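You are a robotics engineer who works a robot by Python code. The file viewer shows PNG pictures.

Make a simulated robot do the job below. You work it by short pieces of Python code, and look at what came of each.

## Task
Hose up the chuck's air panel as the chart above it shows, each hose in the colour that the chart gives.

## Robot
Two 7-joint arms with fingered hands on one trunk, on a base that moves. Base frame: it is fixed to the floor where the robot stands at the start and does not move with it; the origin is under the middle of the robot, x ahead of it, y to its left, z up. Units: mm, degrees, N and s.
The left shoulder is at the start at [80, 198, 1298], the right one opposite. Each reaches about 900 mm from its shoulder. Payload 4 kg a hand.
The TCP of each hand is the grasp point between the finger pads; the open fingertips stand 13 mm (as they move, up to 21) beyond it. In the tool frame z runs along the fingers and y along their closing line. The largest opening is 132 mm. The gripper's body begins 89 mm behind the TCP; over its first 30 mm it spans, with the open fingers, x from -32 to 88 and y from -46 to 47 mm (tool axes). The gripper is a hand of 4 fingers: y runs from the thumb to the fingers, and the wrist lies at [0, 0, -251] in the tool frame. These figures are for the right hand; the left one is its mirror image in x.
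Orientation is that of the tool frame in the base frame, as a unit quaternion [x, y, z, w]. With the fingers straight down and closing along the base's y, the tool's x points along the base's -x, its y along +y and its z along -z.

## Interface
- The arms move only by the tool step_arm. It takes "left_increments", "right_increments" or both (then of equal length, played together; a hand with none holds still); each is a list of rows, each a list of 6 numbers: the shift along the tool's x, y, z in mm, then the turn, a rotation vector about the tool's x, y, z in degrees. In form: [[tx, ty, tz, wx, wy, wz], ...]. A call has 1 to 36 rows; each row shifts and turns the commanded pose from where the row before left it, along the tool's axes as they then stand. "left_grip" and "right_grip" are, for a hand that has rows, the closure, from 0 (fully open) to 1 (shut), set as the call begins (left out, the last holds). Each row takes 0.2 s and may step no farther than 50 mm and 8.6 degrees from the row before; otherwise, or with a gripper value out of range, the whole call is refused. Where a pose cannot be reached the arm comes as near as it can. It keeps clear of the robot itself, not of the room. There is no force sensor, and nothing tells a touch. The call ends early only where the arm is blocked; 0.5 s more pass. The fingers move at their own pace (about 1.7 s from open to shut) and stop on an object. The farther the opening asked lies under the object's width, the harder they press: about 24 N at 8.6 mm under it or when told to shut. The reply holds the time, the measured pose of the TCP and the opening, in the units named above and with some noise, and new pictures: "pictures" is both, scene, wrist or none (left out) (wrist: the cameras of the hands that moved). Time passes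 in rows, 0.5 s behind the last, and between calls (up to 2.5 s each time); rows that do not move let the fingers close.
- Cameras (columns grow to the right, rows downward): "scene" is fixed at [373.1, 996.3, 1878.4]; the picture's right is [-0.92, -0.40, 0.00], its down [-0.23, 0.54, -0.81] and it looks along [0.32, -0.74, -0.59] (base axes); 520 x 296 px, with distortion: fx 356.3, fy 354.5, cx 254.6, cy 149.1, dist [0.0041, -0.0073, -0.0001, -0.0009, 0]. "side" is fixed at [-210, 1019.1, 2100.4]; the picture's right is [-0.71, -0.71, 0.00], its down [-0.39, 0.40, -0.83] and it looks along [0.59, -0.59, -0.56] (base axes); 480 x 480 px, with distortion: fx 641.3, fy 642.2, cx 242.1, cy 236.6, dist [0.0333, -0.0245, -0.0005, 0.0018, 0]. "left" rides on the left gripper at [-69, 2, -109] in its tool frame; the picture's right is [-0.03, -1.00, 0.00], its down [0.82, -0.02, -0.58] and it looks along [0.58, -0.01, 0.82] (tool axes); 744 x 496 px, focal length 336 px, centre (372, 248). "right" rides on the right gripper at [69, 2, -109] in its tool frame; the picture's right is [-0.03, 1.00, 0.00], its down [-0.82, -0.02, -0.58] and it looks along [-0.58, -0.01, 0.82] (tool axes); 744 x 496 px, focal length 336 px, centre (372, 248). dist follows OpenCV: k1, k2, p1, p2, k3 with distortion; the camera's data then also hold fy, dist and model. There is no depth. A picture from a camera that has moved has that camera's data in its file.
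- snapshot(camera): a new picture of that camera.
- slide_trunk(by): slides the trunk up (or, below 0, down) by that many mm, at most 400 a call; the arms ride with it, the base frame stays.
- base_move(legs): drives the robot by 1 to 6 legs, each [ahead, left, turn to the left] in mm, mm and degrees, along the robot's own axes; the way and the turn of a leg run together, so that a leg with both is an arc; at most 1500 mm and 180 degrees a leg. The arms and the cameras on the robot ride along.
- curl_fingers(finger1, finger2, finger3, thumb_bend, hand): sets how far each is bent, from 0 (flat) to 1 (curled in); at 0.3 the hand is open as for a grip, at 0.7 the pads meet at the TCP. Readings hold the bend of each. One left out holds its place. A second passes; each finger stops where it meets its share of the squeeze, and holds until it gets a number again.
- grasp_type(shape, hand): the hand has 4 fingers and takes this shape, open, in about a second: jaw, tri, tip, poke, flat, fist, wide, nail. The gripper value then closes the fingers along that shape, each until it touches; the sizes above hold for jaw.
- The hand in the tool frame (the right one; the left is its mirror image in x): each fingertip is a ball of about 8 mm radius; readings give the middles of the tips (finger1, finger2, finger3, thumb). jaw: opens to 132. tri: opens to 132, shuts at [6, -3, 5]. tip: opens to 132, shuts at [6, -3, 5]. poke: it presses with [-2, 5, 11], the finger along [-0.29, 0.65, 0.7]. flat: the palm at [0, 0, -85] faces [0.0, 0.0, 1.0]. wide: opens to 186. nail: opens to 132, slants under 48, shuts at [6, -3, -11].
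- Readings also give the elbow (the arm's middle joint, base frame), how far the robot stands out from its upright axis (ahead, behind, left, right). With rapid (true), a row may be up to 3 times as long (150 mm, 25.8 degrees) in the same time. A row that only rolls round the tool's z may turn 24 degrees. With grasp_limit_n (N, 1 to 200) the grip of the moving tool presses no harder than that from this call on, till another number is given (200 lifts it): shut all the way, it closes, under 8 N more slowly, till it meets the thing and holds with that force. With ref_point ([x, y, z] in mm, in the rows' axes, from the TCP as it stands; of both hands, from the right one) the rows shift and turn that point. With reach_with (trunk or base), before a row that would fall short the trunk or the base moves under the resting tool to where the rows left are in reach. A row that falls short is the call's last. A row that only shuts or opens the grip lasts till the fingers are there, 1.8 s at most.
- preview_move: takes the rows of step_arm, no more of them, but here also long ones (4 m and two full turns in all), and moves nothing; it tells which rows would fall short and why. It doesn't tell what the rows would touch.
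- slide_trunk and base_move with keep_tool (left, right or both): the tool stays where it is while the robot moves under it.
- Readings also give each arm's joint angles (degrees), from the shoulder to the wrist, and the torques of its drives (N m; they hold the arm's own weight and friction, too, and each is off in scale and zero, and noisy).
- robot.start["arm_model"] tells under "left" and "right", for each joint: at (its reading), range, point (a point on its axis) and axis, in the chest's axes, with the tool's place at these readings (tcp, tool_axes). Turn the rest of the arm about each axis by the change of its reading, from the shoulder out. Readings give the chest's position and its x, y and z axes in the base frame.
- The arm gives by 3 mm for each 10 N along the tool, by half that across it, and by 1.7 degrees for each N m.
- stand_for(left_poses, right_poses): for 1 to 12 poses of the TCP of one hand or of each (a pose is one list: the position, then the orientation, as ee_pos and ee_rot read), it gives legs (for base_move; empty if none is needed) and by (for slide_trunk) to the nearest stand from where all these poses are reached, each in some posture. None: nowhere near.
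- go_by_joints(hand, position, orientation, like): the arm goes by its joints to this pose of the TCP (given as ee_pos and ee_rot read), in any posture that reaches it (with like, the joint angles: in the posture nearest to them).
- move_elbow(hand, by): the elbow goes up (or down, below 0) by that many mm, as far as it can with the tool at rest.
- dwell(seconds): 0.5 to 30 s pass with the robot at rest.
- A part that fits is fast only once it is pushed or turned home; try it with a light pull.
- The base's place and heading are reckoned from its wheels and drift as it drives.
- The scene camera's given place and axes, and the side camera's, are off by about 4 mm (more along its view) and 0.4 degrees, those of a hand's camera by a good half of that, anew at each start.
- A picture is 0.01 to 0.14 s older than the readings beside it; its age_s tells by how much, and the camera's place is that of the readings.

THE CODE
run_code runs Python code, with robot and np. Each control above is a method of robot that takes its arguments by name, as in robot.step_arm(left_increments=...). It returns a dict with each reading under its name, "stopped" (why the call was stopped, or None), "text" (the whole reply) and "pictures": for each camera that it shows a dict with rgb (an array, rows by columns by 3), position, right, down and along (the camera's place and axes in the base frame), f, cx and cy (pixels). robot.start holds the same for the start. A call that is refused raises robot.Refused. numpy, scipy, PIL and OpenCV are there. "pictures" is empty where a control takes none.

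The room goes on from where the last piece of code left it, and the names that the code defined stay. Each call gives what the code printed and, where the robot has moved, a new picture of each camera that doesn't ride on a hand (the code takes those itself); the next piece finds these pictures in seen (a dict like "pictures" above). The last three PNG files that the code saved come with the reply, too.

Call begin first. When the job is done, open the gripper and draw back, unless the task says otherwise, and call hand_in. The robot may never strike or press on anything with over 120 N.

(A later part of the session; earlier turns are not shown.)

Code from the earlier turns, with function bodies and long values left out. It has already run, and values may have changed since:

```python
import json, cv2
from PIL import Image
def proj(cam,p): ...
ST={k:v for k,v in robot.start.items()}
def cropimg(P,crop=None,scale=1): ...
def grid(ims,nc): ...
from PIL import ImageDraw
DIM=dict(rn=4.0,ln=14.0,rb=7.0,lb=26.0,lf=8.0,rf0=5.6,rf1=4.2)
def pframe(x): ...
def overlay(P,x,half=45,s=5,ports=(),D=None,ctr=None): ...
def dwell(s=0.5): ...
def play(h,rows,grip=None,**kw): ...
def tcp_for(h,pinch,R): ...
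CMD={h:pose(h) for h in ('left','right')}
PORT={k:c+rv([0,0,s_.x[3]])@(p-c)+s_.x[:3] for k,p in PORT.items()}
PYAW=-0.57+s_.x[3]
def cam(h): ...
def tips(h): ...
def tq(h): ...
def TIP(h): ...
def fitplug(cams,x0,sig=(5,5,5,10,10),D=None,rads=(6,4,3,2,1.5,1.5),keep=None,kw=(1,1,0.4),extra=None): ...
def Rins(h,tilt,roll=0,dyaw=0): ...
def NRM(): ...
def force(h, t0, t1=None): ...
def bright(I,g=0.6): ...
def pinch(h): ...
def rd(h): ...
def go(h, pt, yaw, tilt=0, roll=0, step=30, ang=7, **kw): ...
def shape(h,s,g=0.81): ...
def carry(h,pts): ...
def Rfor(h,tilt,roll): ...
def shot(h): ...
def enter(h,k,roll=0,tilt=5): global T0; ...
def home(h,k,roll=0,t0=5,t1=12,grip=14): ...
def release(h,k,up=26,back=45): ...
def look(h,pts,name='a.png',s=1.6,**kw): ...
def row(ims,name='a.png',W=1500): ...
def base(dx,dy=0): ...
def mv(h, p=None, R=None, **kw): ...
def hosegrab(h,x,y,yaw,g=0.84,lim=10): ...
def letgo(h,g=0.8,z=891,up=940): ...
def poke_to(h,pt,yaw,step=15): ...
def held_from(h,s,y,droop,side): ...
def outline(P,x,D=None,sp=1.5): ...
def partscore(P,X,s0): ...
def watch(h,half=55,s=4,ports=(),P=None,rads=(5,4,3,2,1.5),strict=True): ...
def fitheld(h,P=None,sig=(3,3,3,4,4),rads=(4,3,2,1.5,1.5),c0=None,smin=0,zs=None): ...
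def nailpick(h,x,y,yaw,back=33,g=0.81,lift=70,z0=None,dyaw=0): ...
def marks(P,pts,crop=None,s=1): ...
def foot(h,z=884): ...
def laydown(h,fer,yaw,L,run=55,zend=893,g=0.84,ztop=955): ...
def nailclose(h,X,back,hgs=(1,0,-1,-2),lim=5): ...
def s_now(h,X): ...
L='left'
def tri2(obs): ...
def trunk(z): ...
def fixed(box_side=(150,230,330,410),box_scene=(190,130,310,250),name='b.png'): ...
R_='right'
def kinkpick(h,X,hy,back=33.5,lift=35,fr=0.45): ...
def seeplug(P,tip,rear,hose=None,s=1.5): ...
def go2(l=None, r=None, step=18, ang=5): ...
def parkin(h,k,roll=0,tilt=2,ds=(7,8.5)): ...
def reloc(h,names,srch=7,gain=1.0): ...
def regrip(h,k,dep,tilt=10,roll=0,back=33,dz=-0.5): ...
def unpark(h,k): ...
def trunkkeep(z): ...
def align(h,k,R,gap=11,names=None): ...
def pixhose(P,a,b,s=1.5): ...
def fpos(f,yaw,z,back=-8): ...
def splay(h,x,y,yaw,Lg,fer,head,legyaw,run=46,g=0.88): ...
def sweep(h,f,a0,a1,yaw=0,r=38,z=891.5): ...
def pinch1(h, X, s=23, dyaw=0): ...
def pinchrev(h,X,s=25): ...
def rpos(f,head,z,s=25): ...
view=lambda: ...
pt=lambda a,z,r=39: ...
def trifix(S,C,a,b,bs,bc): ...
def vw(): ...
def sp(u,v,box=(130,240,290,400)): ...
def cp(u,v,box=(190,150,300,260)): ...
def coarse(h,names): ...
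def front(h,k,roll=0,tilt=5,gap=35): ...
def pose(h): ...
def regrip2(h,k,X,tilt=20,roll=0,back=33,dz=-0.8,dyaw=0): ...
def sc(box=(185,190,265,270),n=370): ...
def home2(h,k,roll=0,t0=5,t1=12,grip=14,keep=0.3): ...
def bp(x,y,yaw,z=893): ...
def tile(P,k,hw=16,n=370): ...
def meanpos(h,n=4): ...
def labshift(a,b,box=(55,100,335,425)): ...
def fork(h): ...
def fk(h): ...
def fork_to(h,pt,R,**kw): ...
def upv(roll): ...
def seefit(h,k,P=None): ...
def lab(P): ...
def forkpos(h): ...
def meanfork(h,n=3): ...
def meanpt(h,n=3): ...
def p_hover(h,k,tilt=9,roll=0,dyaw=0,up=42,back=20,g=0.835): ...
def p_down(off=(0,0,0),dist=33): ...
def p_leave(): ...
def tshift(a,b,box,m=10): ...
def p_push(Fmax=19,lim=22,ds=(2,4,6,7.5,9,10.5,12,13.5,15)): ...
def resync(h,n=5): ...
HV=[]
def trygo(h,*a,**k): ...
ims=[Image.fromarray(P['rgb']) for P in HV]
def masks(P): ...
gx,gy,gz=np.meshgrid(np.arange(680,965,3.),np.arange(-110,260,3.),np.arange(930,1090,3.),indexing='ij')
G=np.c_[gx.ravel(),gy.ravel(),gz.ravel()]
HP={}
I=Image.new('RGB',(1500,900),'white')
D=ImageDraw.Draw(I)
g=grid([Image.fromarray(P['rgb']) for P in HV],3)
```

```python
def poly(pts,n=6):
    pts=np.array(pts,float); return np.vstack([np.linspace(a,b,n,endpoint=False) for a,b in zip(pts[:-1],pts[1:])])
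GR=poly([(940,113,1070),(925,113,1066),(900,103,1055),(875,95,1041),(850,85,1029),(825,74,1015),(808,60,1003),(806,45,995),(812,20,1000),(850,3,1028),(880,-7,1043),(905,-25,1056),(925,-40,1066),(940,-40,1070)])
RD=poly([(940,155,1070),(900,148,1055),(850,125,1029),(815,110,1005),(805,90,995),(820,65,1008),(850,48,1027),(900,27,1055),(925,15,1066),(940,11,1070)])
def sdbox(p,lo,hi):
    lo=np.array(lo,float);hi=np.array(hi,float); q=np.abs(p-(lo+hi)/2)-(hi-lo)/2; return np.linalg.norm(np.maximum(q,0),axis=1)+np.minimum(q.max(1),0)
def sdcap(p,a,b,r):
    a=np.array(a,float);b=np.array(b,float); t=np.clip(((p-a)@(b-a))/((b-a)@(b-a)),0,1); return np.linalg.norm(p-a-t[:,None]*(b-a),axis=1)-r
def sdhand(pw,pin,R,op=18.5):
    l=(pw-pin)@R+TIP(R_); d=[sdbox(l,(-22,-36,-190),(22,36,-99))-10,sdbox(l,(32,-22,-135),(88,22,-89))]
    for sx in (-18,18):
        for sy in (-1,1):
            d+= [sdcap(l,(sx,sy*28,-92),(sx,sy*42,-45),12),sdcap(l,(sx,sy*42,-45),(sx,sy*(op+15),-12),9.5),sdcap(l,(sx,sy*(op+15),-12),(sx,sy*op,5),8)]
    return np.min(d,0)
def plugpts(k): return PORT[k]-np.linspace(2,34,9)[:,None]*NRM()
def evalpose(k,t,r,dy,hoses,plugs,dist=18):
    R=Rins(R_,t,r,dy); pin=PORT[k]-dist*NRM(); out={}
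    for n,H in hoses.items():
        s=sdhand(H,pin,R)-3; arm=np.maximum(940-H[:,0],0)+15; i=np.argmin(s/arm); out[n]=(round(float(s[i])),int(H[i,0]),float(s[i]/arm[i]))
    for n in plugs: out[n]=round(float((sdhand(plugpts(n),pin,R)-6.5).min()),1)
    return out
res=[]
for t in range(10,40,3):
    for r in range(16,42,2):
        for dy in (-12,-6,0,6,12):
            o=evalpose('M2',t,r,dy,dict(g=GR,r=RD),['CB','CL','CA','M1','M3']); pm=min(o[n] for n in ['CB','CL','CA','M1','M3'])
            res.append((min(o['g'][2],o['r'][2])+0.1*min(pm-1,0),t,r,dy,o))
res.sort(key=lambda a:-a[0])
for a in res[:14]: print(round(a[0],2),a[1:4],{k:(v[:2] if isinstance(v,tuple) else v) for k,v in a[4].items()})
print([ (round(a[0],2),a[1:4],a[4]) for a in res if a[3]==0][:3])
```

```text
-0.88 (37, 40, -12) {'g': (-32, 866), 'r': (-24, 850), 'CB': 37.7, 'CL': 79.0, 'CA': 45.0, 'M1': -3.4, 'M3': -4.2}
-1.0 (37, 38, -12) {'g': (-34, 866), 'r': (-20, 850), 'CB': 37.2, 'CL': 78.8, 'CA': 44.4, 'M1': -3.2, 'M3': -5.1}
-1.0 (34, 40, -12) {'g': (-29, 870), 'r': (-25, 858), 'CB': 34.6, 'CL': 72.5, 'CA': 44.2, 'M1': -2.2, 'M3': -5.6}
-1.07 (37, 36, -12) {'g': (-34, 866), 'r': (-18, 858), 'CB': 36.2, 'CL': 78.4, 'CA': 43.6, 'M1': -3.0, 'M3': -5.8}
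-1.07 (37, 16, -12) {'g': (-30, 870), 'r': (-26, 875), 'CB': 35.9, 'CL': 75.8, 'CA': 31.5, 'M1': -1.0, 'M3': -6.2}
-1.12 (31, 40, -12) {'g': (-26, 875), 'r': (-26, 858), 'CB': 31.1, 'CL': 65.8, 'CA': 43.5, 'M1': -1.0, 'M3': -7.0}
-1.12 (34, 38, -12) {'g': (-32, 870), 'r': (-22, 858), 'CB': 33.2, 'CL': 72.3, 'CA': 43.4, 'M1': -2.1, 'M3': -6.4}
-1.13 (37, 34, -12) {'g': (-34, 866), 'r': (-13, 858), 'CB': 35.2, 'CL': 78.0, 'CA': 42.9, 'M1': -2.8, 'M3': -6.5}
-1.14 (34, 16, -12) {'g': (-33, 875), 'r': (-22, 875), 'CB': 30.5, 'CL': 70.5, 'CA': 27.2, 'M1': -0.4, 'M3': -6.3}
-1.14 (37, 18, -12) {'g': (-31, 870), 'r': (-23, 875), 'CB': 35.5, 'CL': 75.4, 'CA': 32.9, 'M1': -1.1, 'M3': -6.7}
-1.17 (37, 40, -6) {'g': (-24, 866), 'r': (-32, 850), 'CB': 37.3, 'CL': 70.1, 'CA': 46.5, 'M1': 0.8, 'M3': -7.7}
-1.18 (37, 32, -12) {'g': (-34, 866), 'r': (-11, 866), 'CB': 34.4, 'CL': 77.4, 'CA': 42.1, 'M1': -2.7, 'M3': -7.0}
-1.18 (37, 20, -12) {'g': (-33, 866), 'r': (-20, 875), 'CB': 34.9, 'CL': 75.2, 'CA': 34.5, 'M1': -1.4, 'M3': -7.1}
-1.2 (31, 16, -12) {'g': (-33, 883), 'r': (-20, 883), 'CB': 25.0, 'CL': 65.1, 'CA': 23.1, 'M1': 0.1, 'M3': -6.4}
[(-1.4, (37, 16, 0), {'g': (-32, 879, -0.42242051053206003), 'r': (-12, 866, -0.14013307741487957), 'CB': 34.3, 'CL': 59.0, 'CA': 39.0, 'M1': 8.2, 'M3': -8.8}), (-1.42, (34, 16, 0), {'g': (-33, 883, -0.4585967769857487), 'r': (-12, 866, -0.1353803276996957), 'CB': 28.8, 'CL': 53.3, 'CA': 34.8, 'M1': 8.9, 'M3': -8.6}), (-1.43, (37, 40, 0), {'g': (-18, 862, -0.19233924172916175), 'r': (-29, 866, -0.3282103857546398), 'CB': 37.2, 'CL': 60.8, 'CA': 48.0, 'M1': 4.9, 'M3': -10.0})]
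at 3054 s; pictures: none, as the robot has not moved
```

```python
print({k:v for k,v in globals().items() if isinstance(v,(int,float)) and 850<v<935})
h=R_
go(R_,[860,40,1130],0,15,step=25); play(h,[[0]*6],grip=0.79,grasp_limit_n=20)
def pin_to(h,pt,t,r=0,dy=0,**kw):
    R=Rins(h,t,r,dy); kw.setdefault('tol',6); mv(h,tcp_for(h,pt,R),R,**kw)
pin_to(h,[885,98,1115],30,0,20,step=20,ang=5); resync(h)
pin_to(h,[895,102,1085],30,0,20,step=10)
P=cam(h); PLf=cam(L); row([Image.fromarray(P['rgb']),Image.fromarray(PLf['rgb'])],'a.png',W=1900); print(np.round(ST['right_joint angles']),ST['chest position'])
```

```text
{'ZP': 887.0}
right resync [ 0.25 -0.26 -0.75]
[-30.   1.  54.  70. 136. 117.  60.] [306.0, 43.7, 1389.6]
at 3062 s; pictures: scene, side, a.png
```

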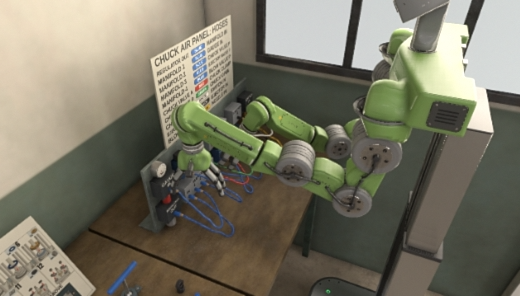

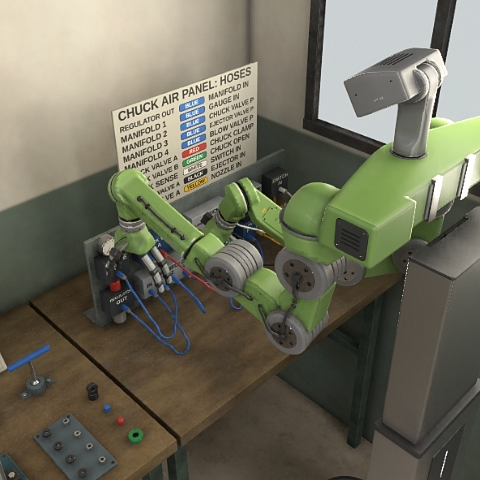

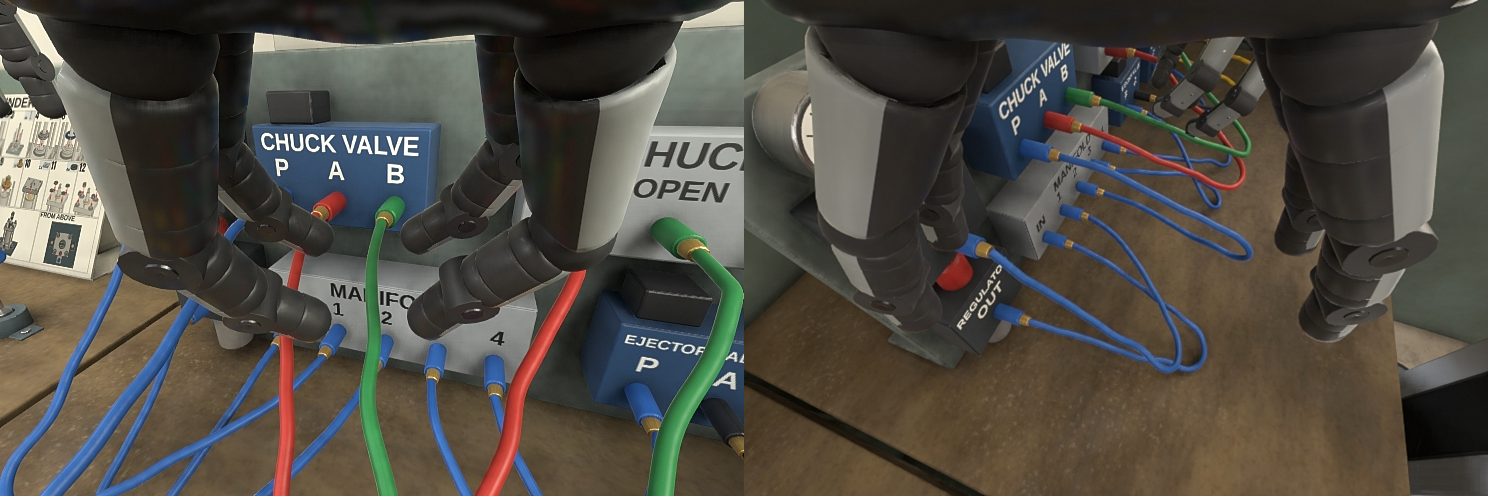

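```python
TA=tq(h); ims=[]
def both():
    return [Image.fromarray(cam(R_)['rgb']),bright(cropimg(cam(L),(180,30,600,310),744/420),0.85)]
PATH=[([895,102,1085],20)]
for pt,dy in (([903,104,1050],20),([912,107,1020],18)):
    pin_to(h,pt,30,0,dy,step=8); PATH.append((pt,dy)); print(pt,rd(h),force(h,TA)); ims+=both()
grid([i.resize((744,496)) for i in ims],2).save('a.png')
```

```text
[903, 104, 1050] [ 903.66  103.38 1049.3 ] [ 0.11  0.06 -0.34]
[912, 107, 1020] [ 912.67  106.04 1019.81] [ 0.26  0.02 -0.53]
at 3065 s; pictures: scene, side, a.png
```

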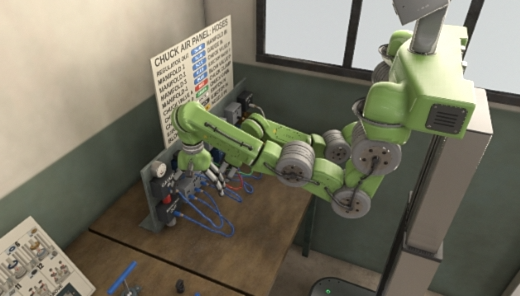

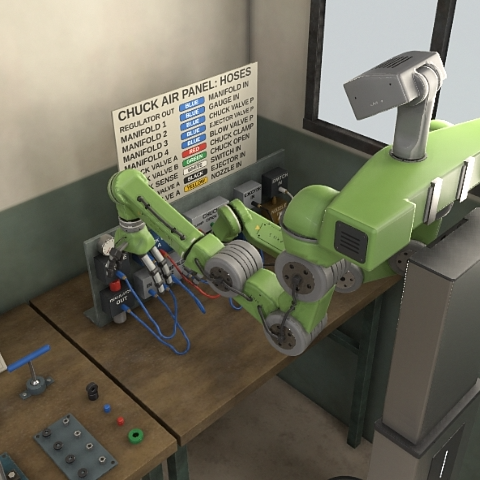

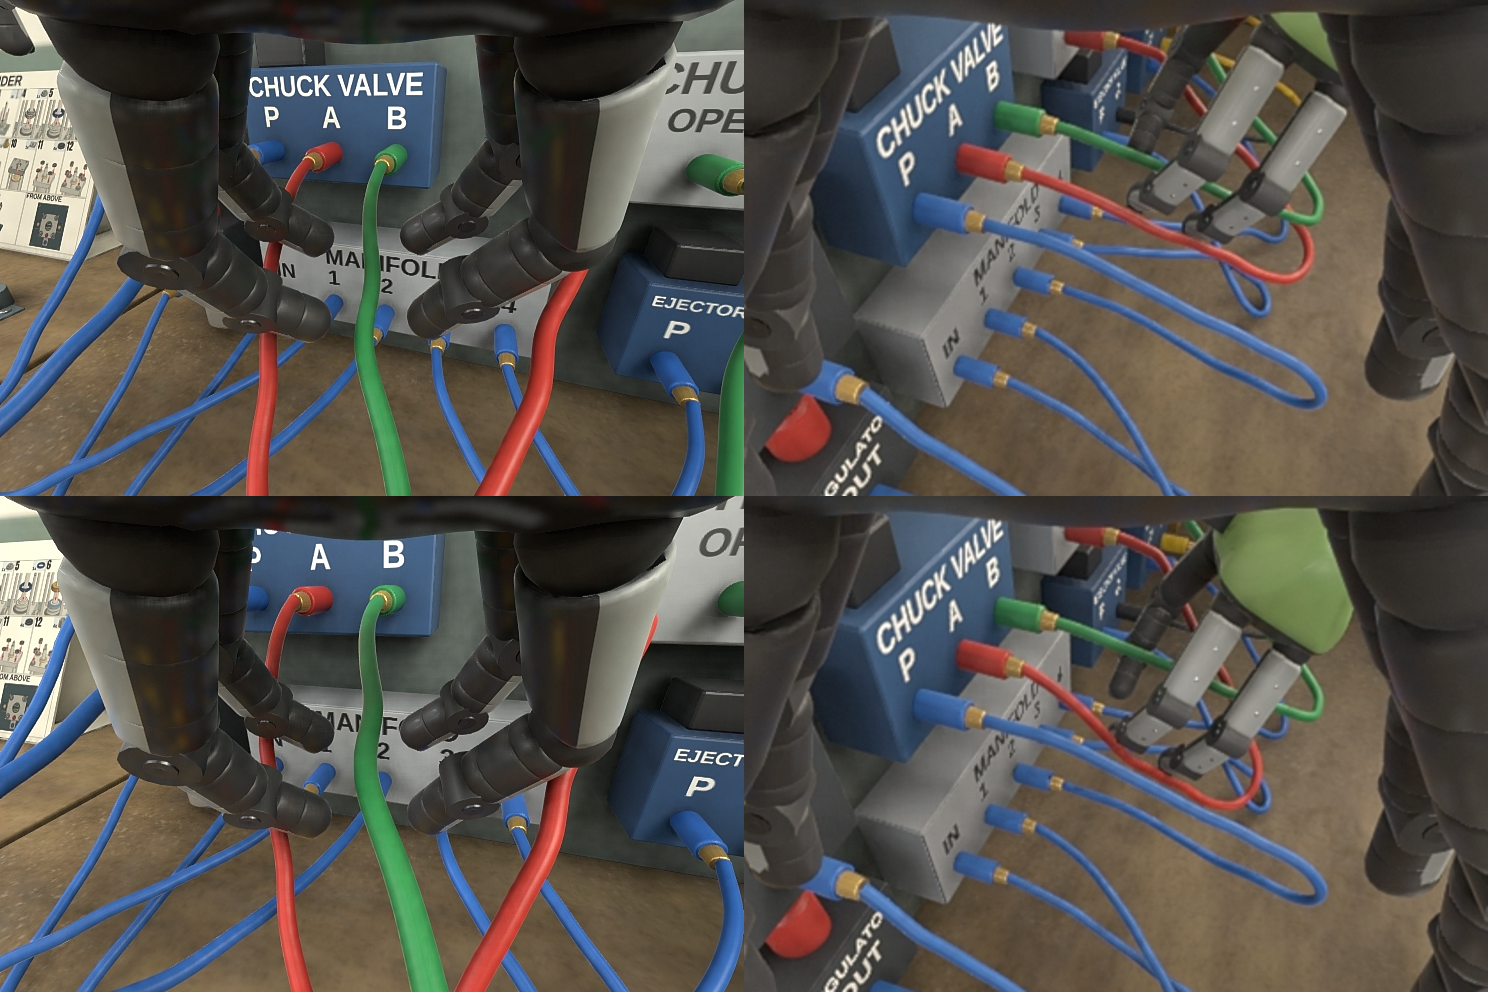

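```python
pin_to(h,[903,104,1050],30,0,20,step=8); pin_to(h,[896,103,1082],30,0,20,step=8)
play(h,[[0]*6],grip=0.5,grasp_limit_n=20)
pin_to(h,[896,124,1082],30,0,20,step=8); ims=both()
pin_to(h,[902,126,1052],30,0,20,step=8); ims+=both(); print(force(h,TA),tips(h).round(0).tolist())
grid([i.resize((744,496)) for i in ims],2).save('a.png')
```

```text
[ 0.84  0.27 -1.09] [[18.0, 40.0, 6.0], [-18.0, 41.0, 5.0], [-18.0, -40.0, 5.0], [20.0, -41.0, 5.0]]
at 3071 s; pictures: scene, side, a.png
```

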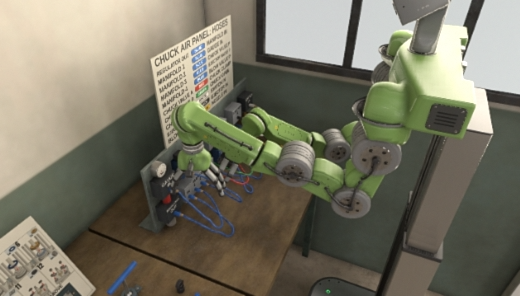

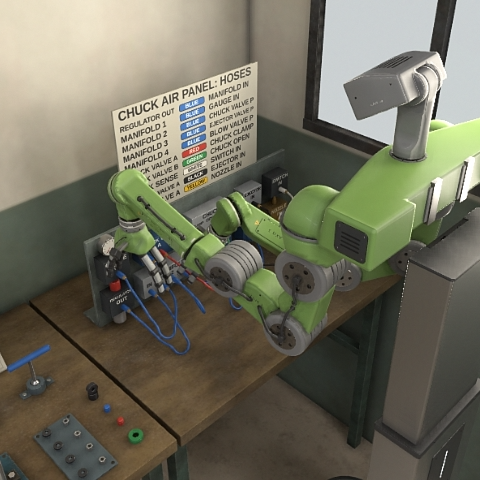

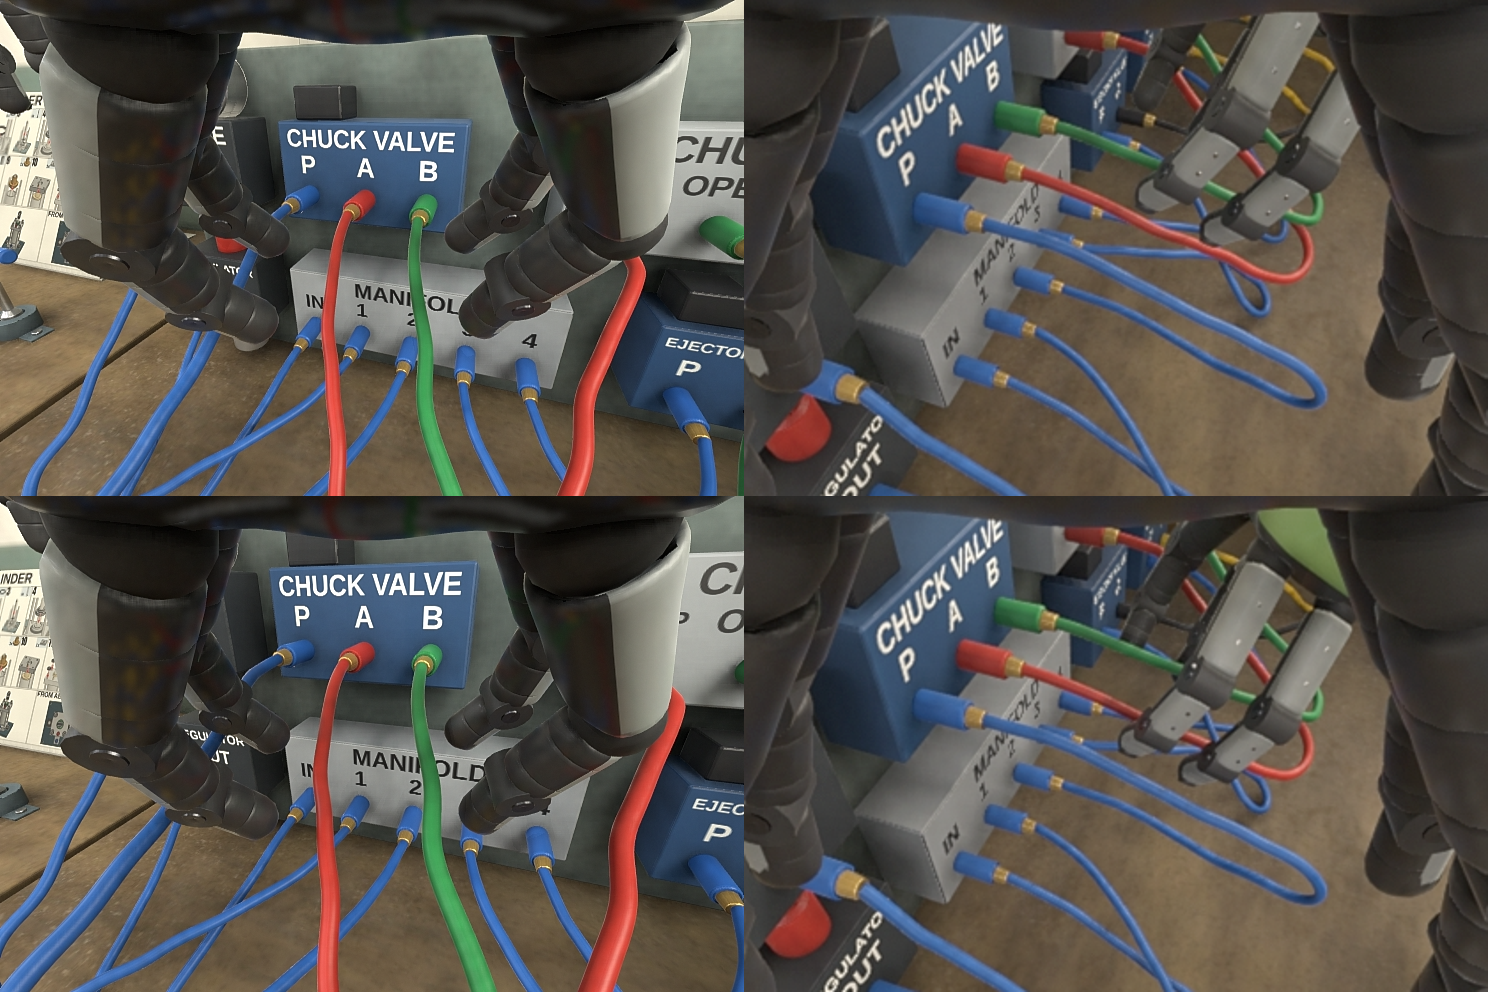

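```python
pin_to(h,[905,126,1036],30,0,20,step=8); play(h,[[0]*6],grip=0.68,grasp_limit_n=20)
pin_to(h,[910,125,1020],30,0,18,step=8); play(h,[[0]*6],grip=0.84,grasp_limit_n=20); ims=both(); print(force(h,TA))
pin_to(h,[928,122,998],30,0,6,step=6,ang=3); ims+=both(); print(force(h,TA),tips(h).round(0).tolist())
grid([i.resize((744,496)) for i in ims],2).save('a.png')
```

```text
[ 0.21 -0.08 -0.09]
[-0.58 -0.93  0.81] [[18.0, 18.0, 6.0], [-18.0, 18.0, 5.0], [-18.0, -18.0, 5.0], [19.0, -18.0, 6.0]]
at 3077 s; pictures: scene, side, a.png
```

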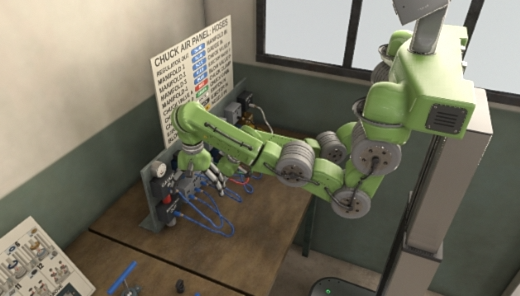

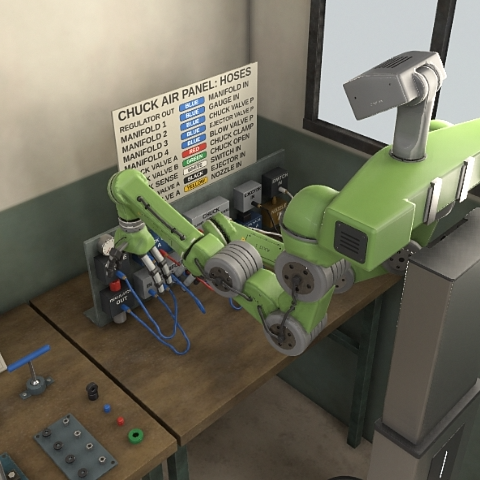

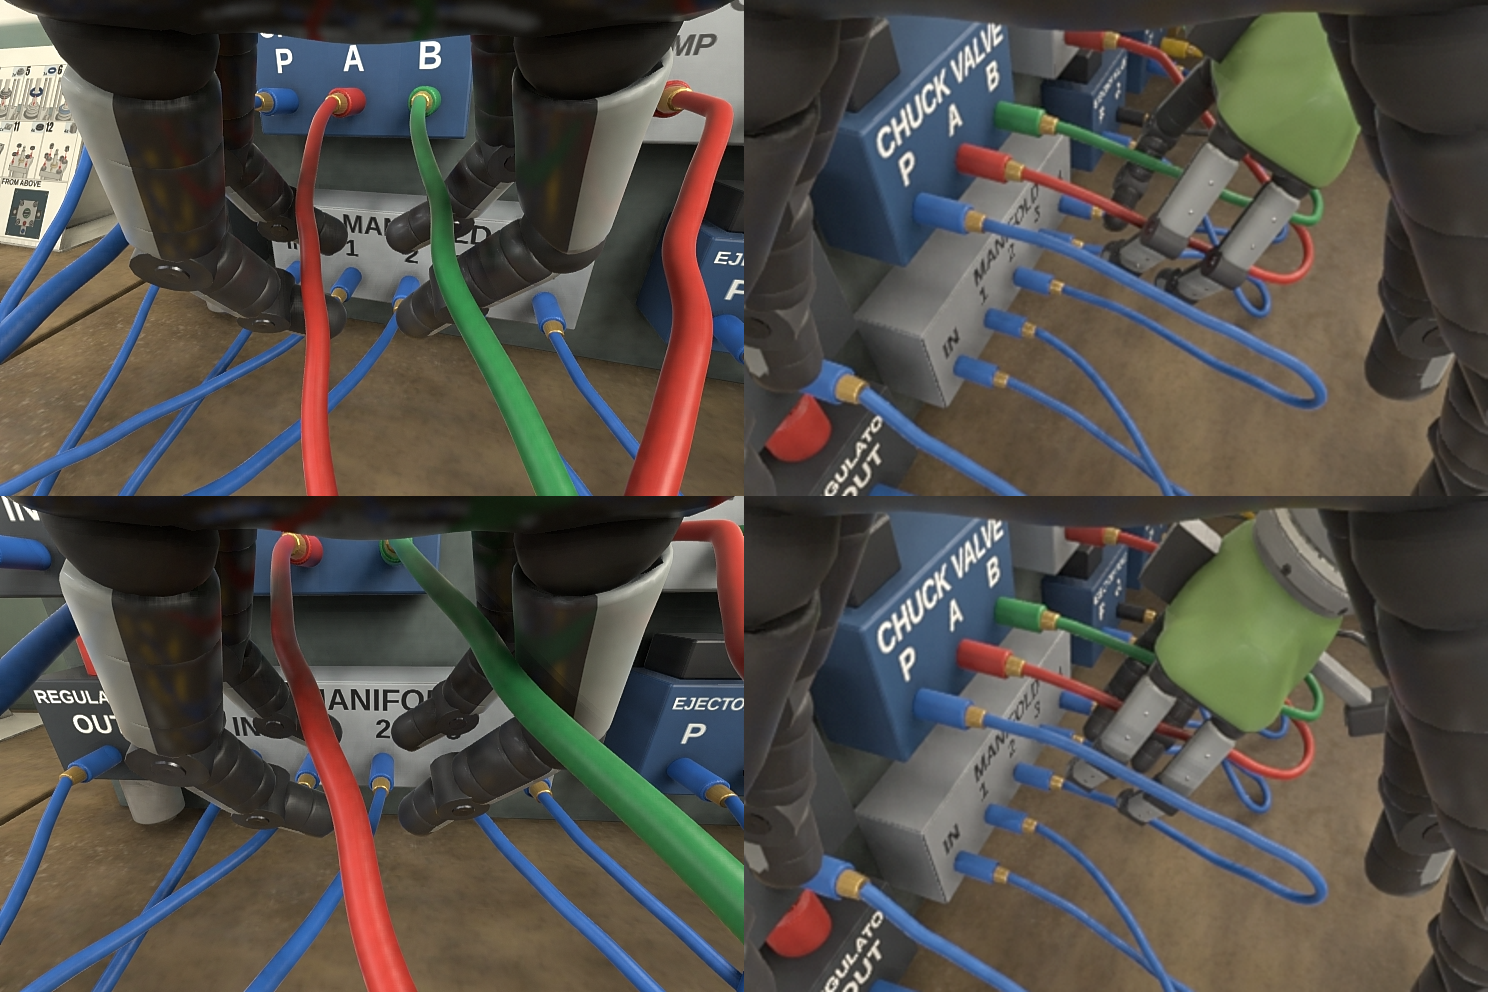

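```python
pin_to(h,[940,118,978],30,0,-2,step=5,ang=3); print(force(h,TA)); ims=both()
P=cam(h)
for kk in ('M2',):
    X,q=fitplug([P],np.r_[PORT[kk]+11*NRM(),PYAW,0],sig=(1.0,3,3,2,2),keep=lambda ci,P,l,u:l[:,0]<-13,rads=(8,6,4,3,2,1.5)); print(kk,X[:3]-PORT[kk],X[3:],q)
o=overlay(P,X,50,5,ports=[PORT['M2']]); print(PORT['M2'],rd(h))
row(ims+[o],'a.png',W=2000)
```

```text
[-0.38 -0.65  1.57]
M2 [11.06 -0.21  0.93] [-0.42  0.16] 0.46394588491982885
[984.95 117.36 954.68] [939.46 118.81 976.92]
at 3078 s; pictures: scene, side, a.png
```

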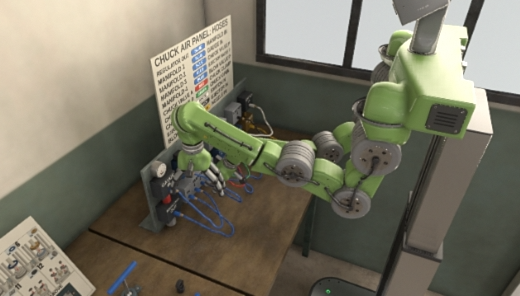

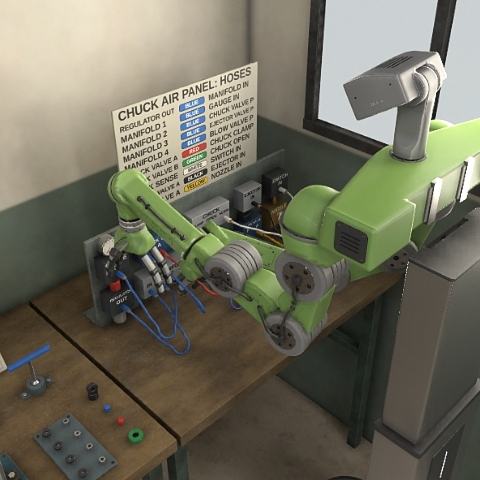

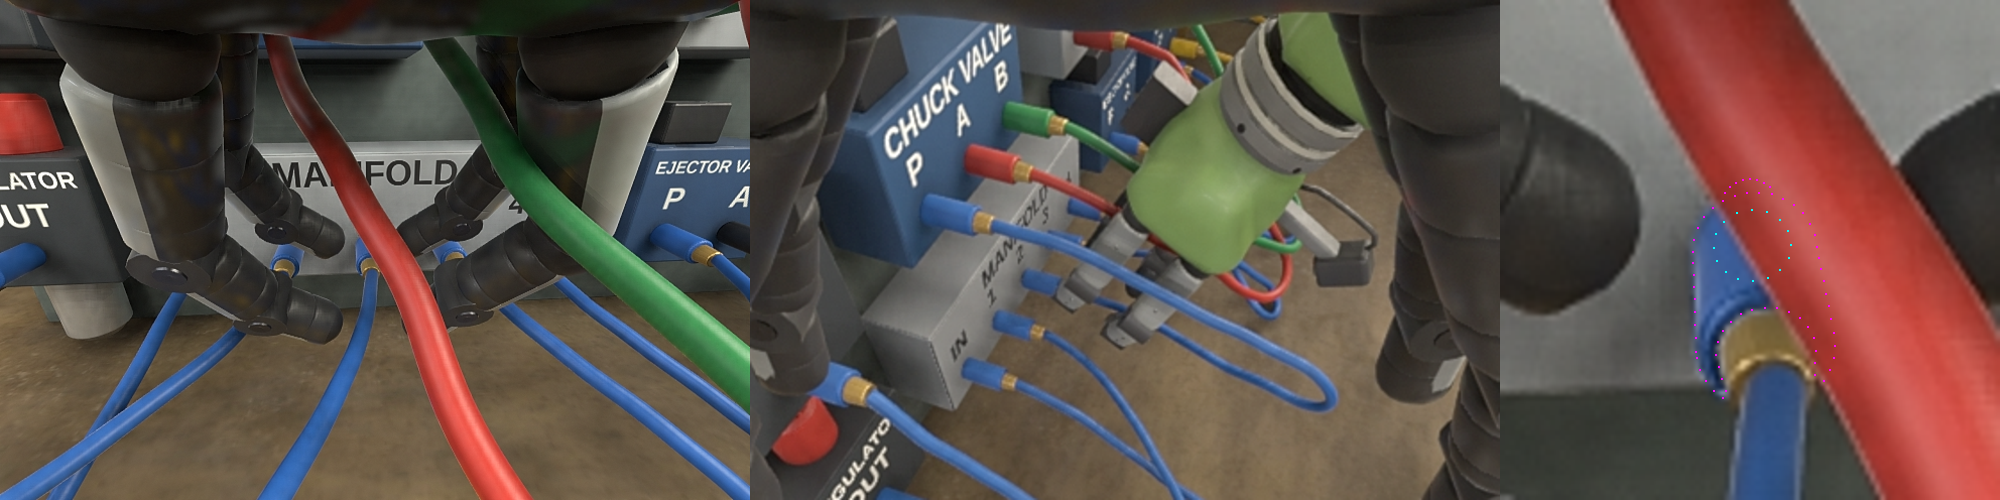

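```python
ax=PORT['M2']+[0,-0.1,0.8]; ims=[]
_,TB=meanpt(h,2)
for d,dz in ((38,14),(34,7),(33,3),(32.5,0)):
    pin_to(h,ax-d*NRM()+[0,0,dz],30,0,-3,step=4); F=force(h,TB); print(d,dz,rd(h)-ax,F)
    if np.linalg.norm(F)>6: break
ims=both(); ims.append(bright(cropimg(cam(h),(290,160,450,340),3),0.8)); row(ims,'a.png',W=2000)
```

```text
38 14 [-37.69  -0.21  12.81] [-0.08 -0.09  0.37]
34 7 [-33.99  -0.31   6.91] [ 0.65  0.18 -0.45]
33 3 [-34.59  -0.91   1.51] [ 0.67  0.34 -0.21]
32.5 0 [-32.59  -0.91  -0.89] [-0.23  0.35  0.26]
at 3082 s; pictures: scene, side, a.png
```

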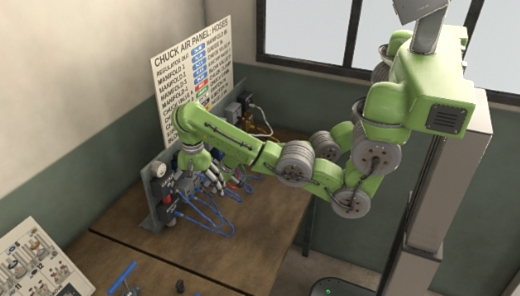

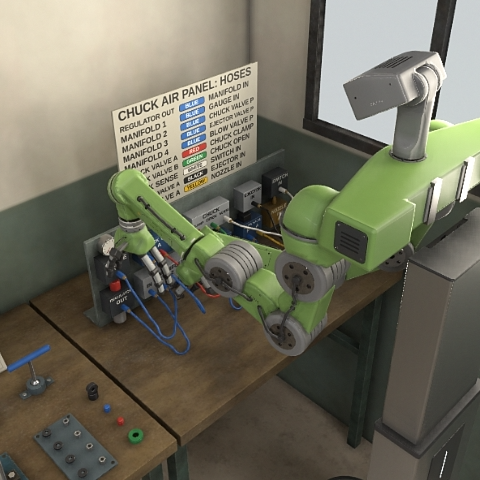

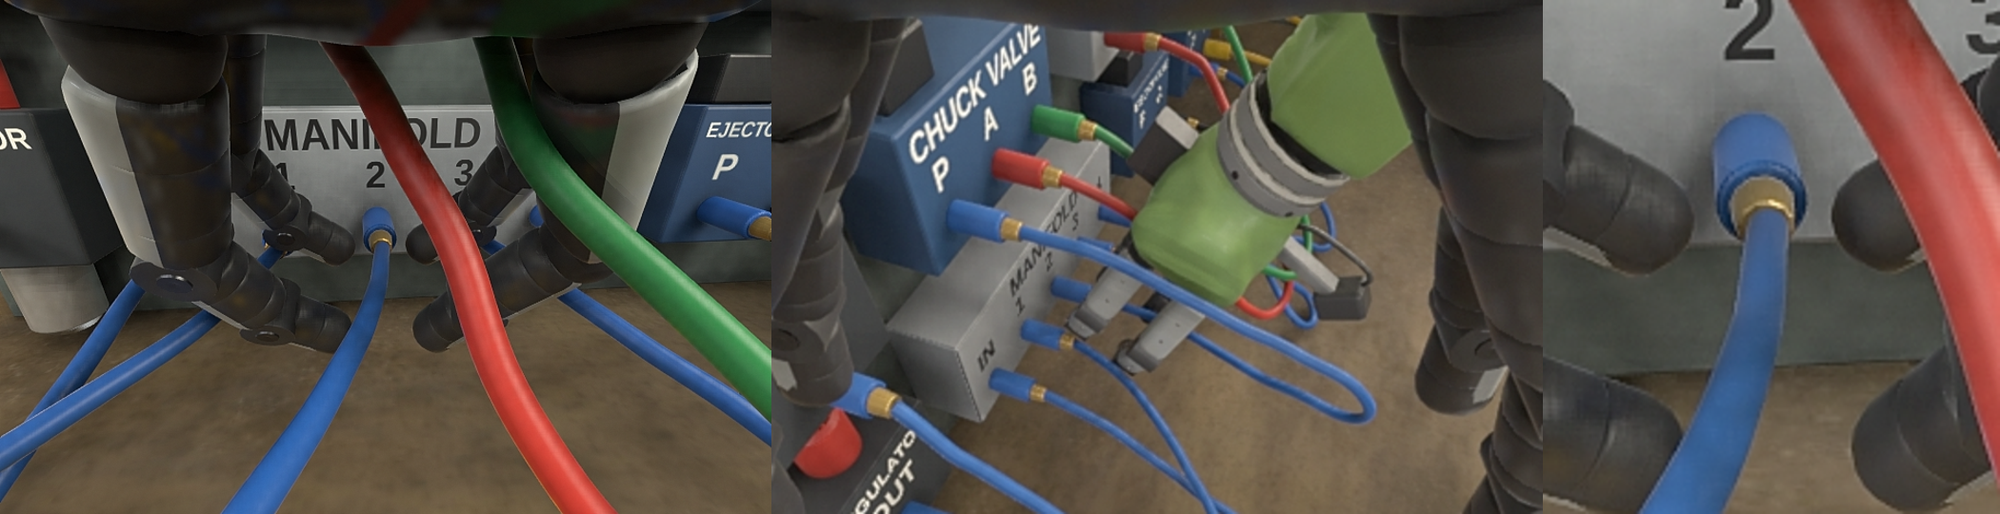

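```python
P=cam(h); X,q=fitplug([P],np.r_[PORT['M2']+11*NRM(),PYAW,0],sig=(2.0,3,3,2,2),keep=lambda ci,P,l,u:l[:,0]<-13,rads=(6,4,3,2,1.5)); print(X[:3]-PORT['M2'],X[3:],q,DIM)
p,R=CMD[h]; print('pinch rel. plug tip',pinch(h)-X[:3])
o=overlay(P,X,50,7,ports=[PORT['M2']]); c=proj(P,X[:3]-pframe(X)[:,0]*16); u0,v0=int(c[0]-50),int(c[1]-50); Dw=ImageDraw.Draw(o)
for t in tips(h)[1:3]:
    w=p+R@t; u,v=(np.array(proj(P,w))-[u0,v0]+0.5)*7; r=7*336*8/((w-P['position'])@P['along']); Dw.ellipse([u-r,v-r,u+r,v+r],outline='yellow')
o.save('a.png'); PM2=P
```

```text
[11.28 -0.22  1.09] [-0.6   0.38] 0.805493285970868 {'rn': 3.4, 'ln': 13.5, 'rb': 7.0, 'lb': 25.7, 'lf': 8.1, 'rf0': 5.0, 'rf1': 4.1}
pinch rel. plug tip [-43.78   0.4   -0.29]
at 3082 s; pictures: a.png
```

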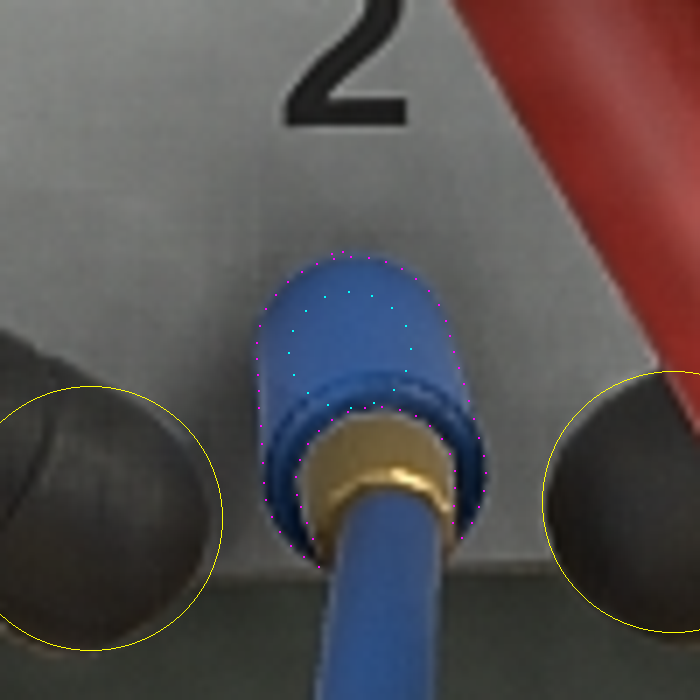

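```python
mv(h,CMD[h][0]-0.8*NRM(),tol=9)
_,T0=meanpt(h,2); play(h,[[0]*6],grip=1.0,grasp_limit_n=18); dwell(1.0); p0,t=meanpt(h,5); print('grip',tips(h)[:,1],force(h,T0,t))
c0=CMD[h][0].copy(); z=lambda: bright(cropimg(cam(h),(320,150,420,270),3),0.8); ims=[z()]
aL=cam(L)['rgb'].astype(np.float32); bh=(180,215,408,432); bf=(140,180,250,310)
def lsh():
    b=cam(L)['rgb'].astype(np.float32); return 'hand shift px',(tshift(aL,b,bh)-tshift(aL,b,bf)).round(1)
for d in (1.5,3,4.5,6,7.5,9,10.5):
    mv(h,c0+d*NRM(),step=3,tol=20); p,t=meanpt(h,4); F=force(h,T0,t); m=(p-p0)@NRM(); print('cmd %.1f moved %.1f'%(d,m),F,tips(h)[1:3,1],lsh()); ims.append(z())
    if F[0]>17 or np.linalg.norm(F)>23 or m>7: break
row(ims,'b.png',W=2000); row(both(),'a.png')
```

```text
grip [ 6.  10.1 -9.1 -3.9] [ 0.67 -0.38  1.26]
cmd 1.5 moved 0.2 [ 2.63 -0.14  1.38] [10.1 -9.1] ('hand shift px', array([-0.2,  0. ]))
cmd 3.0 moved 0.4 [ 5.7  -0.51  1.55] [10.1 -9.1] ('hand shift px', array([-0.3, -0.2]))
cmd 4.5 moved 0.7 [ 9.05 -0.78  1.38] [10.1 -9.1] ('hand shift px', array([-0.7, -0.3]))
cmd 6.0 moved 2.4 [10.35 -0.62  1.22] [10.1 -9.1] ('hand shift px', array([-0.3, -1.3]))
cmd 7.5 moved 3.1 [11.61  0.    1.48] [10.1 -9.1] ('hand shift px', array([-0.7, -2.5]))
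cmd 9.0 moved 3.3 [14.04 -0.14  1.92] [10.1 -9.1] ('hand shift px', array([-0.8, -2.5]))
cmd 10.5 moved 4.0 [16.54  0.42  1.09] [10.1 -9.1] ('hand shift px', array([-0.8, -2.7]))
at 3099 s; pictures: scene, side, b.png, a.png
```

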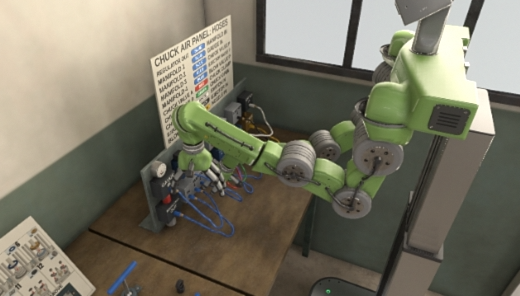

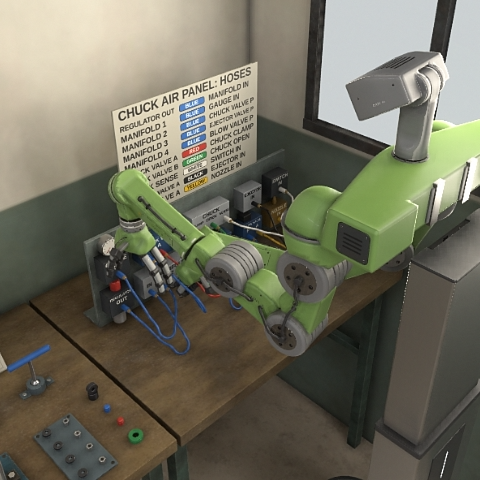

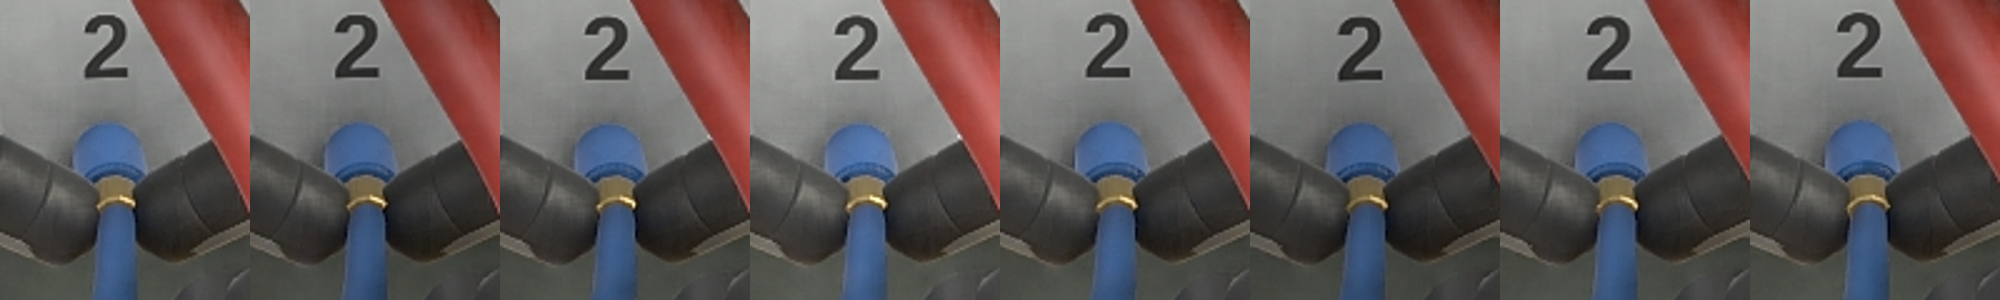

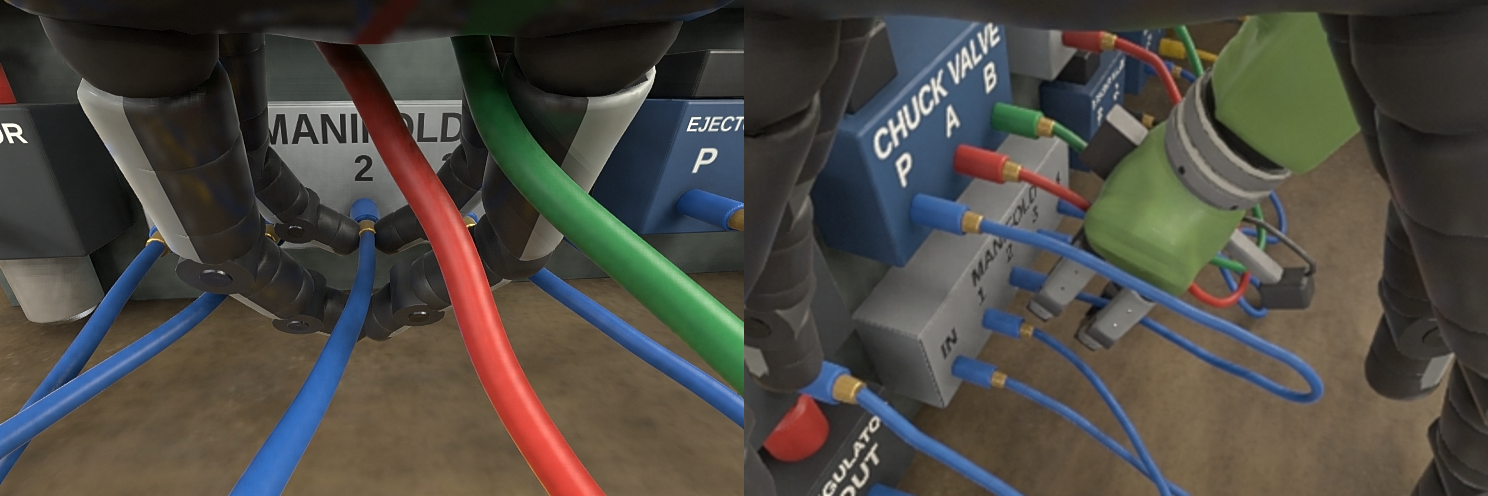

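```python
for d in (12,):
    mv(h,c0+d*NRM(),step=3,tol=20); p,t=meanpt(h,4); F=force(h,T0,t); m=(p-p0)@NRM(); print('cmd %.1f moved %.1f'%(d,m),F,tips(h)[1:3,1],lsh())
for d in (8,5,3.5):
    mv(h,c0+d*NRM(),step=3,tol=20); p,t=meanpt(h,4); F=force(h,T0,t); m=(p-p0)@NRM(); print('cmd %.1f moved %.1f'%(d,m),F,tips(h)[1:3,1],lsh())
    if F[0]<2.5: break
play(h,[[0]*6],grip=0.82,grasp_limit_n=20); print(force(h,T0),tips(h).round(0).tolist())
pin_to(h,ax-32.5*NRM(),30,0,-3,step=4); P=cam(h)
X2,q=fitplug([P],np.r_[PORT['M2']+12*NRM(),PYAW,0],sig=(2.0,3,3,2,2),keep=lambda ci,P,l,u:l[:,0]<-13,rads=(6,4,3,2,1.5)); print(X2[:3]-PORT['M2'],X2[3:],q)
row([cropimg(PM2,(320,150,420,270),6),cropimg(P,(320,150,420,270),6)],'b.png'); row(both(),'a.png')
```

```text
cmd 12.0 moved 4.2 [18.8  -0.04  0.61] [ 9.  -9.1] ('hand shift px', array([-0.8, -3. ]))
cmd 8.0 moved 3.9 [11.6   0.2   2.08] [ 9.4 -9.1] ('hand shift px', array([-0.7, -3. ]))
cmd 5.0 moved 3.9 [4.39 0.32 2.07] [ 8.6 -9.1] ('hand shift px', array([-0.3, -2.7]))
cmd 3.5 moved 3.9 [4.04 0.46 1.26] [ 8.6 -9.1] ('hand shift px', array([-0.3, -2.3]))
[-0.14  0.18  0.27] [[18.0, 20.0, 5.0], [-18.0, 20.0, 5.0], [-18.0, -19.0, 6.0], [19.0, -24.0, 6.0]]
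[12.64 -0.34  1.84] [-0.92 -0.31] 0.7988695258185978
at 3108 s; pictures: scene, side, b.png, a.png
```

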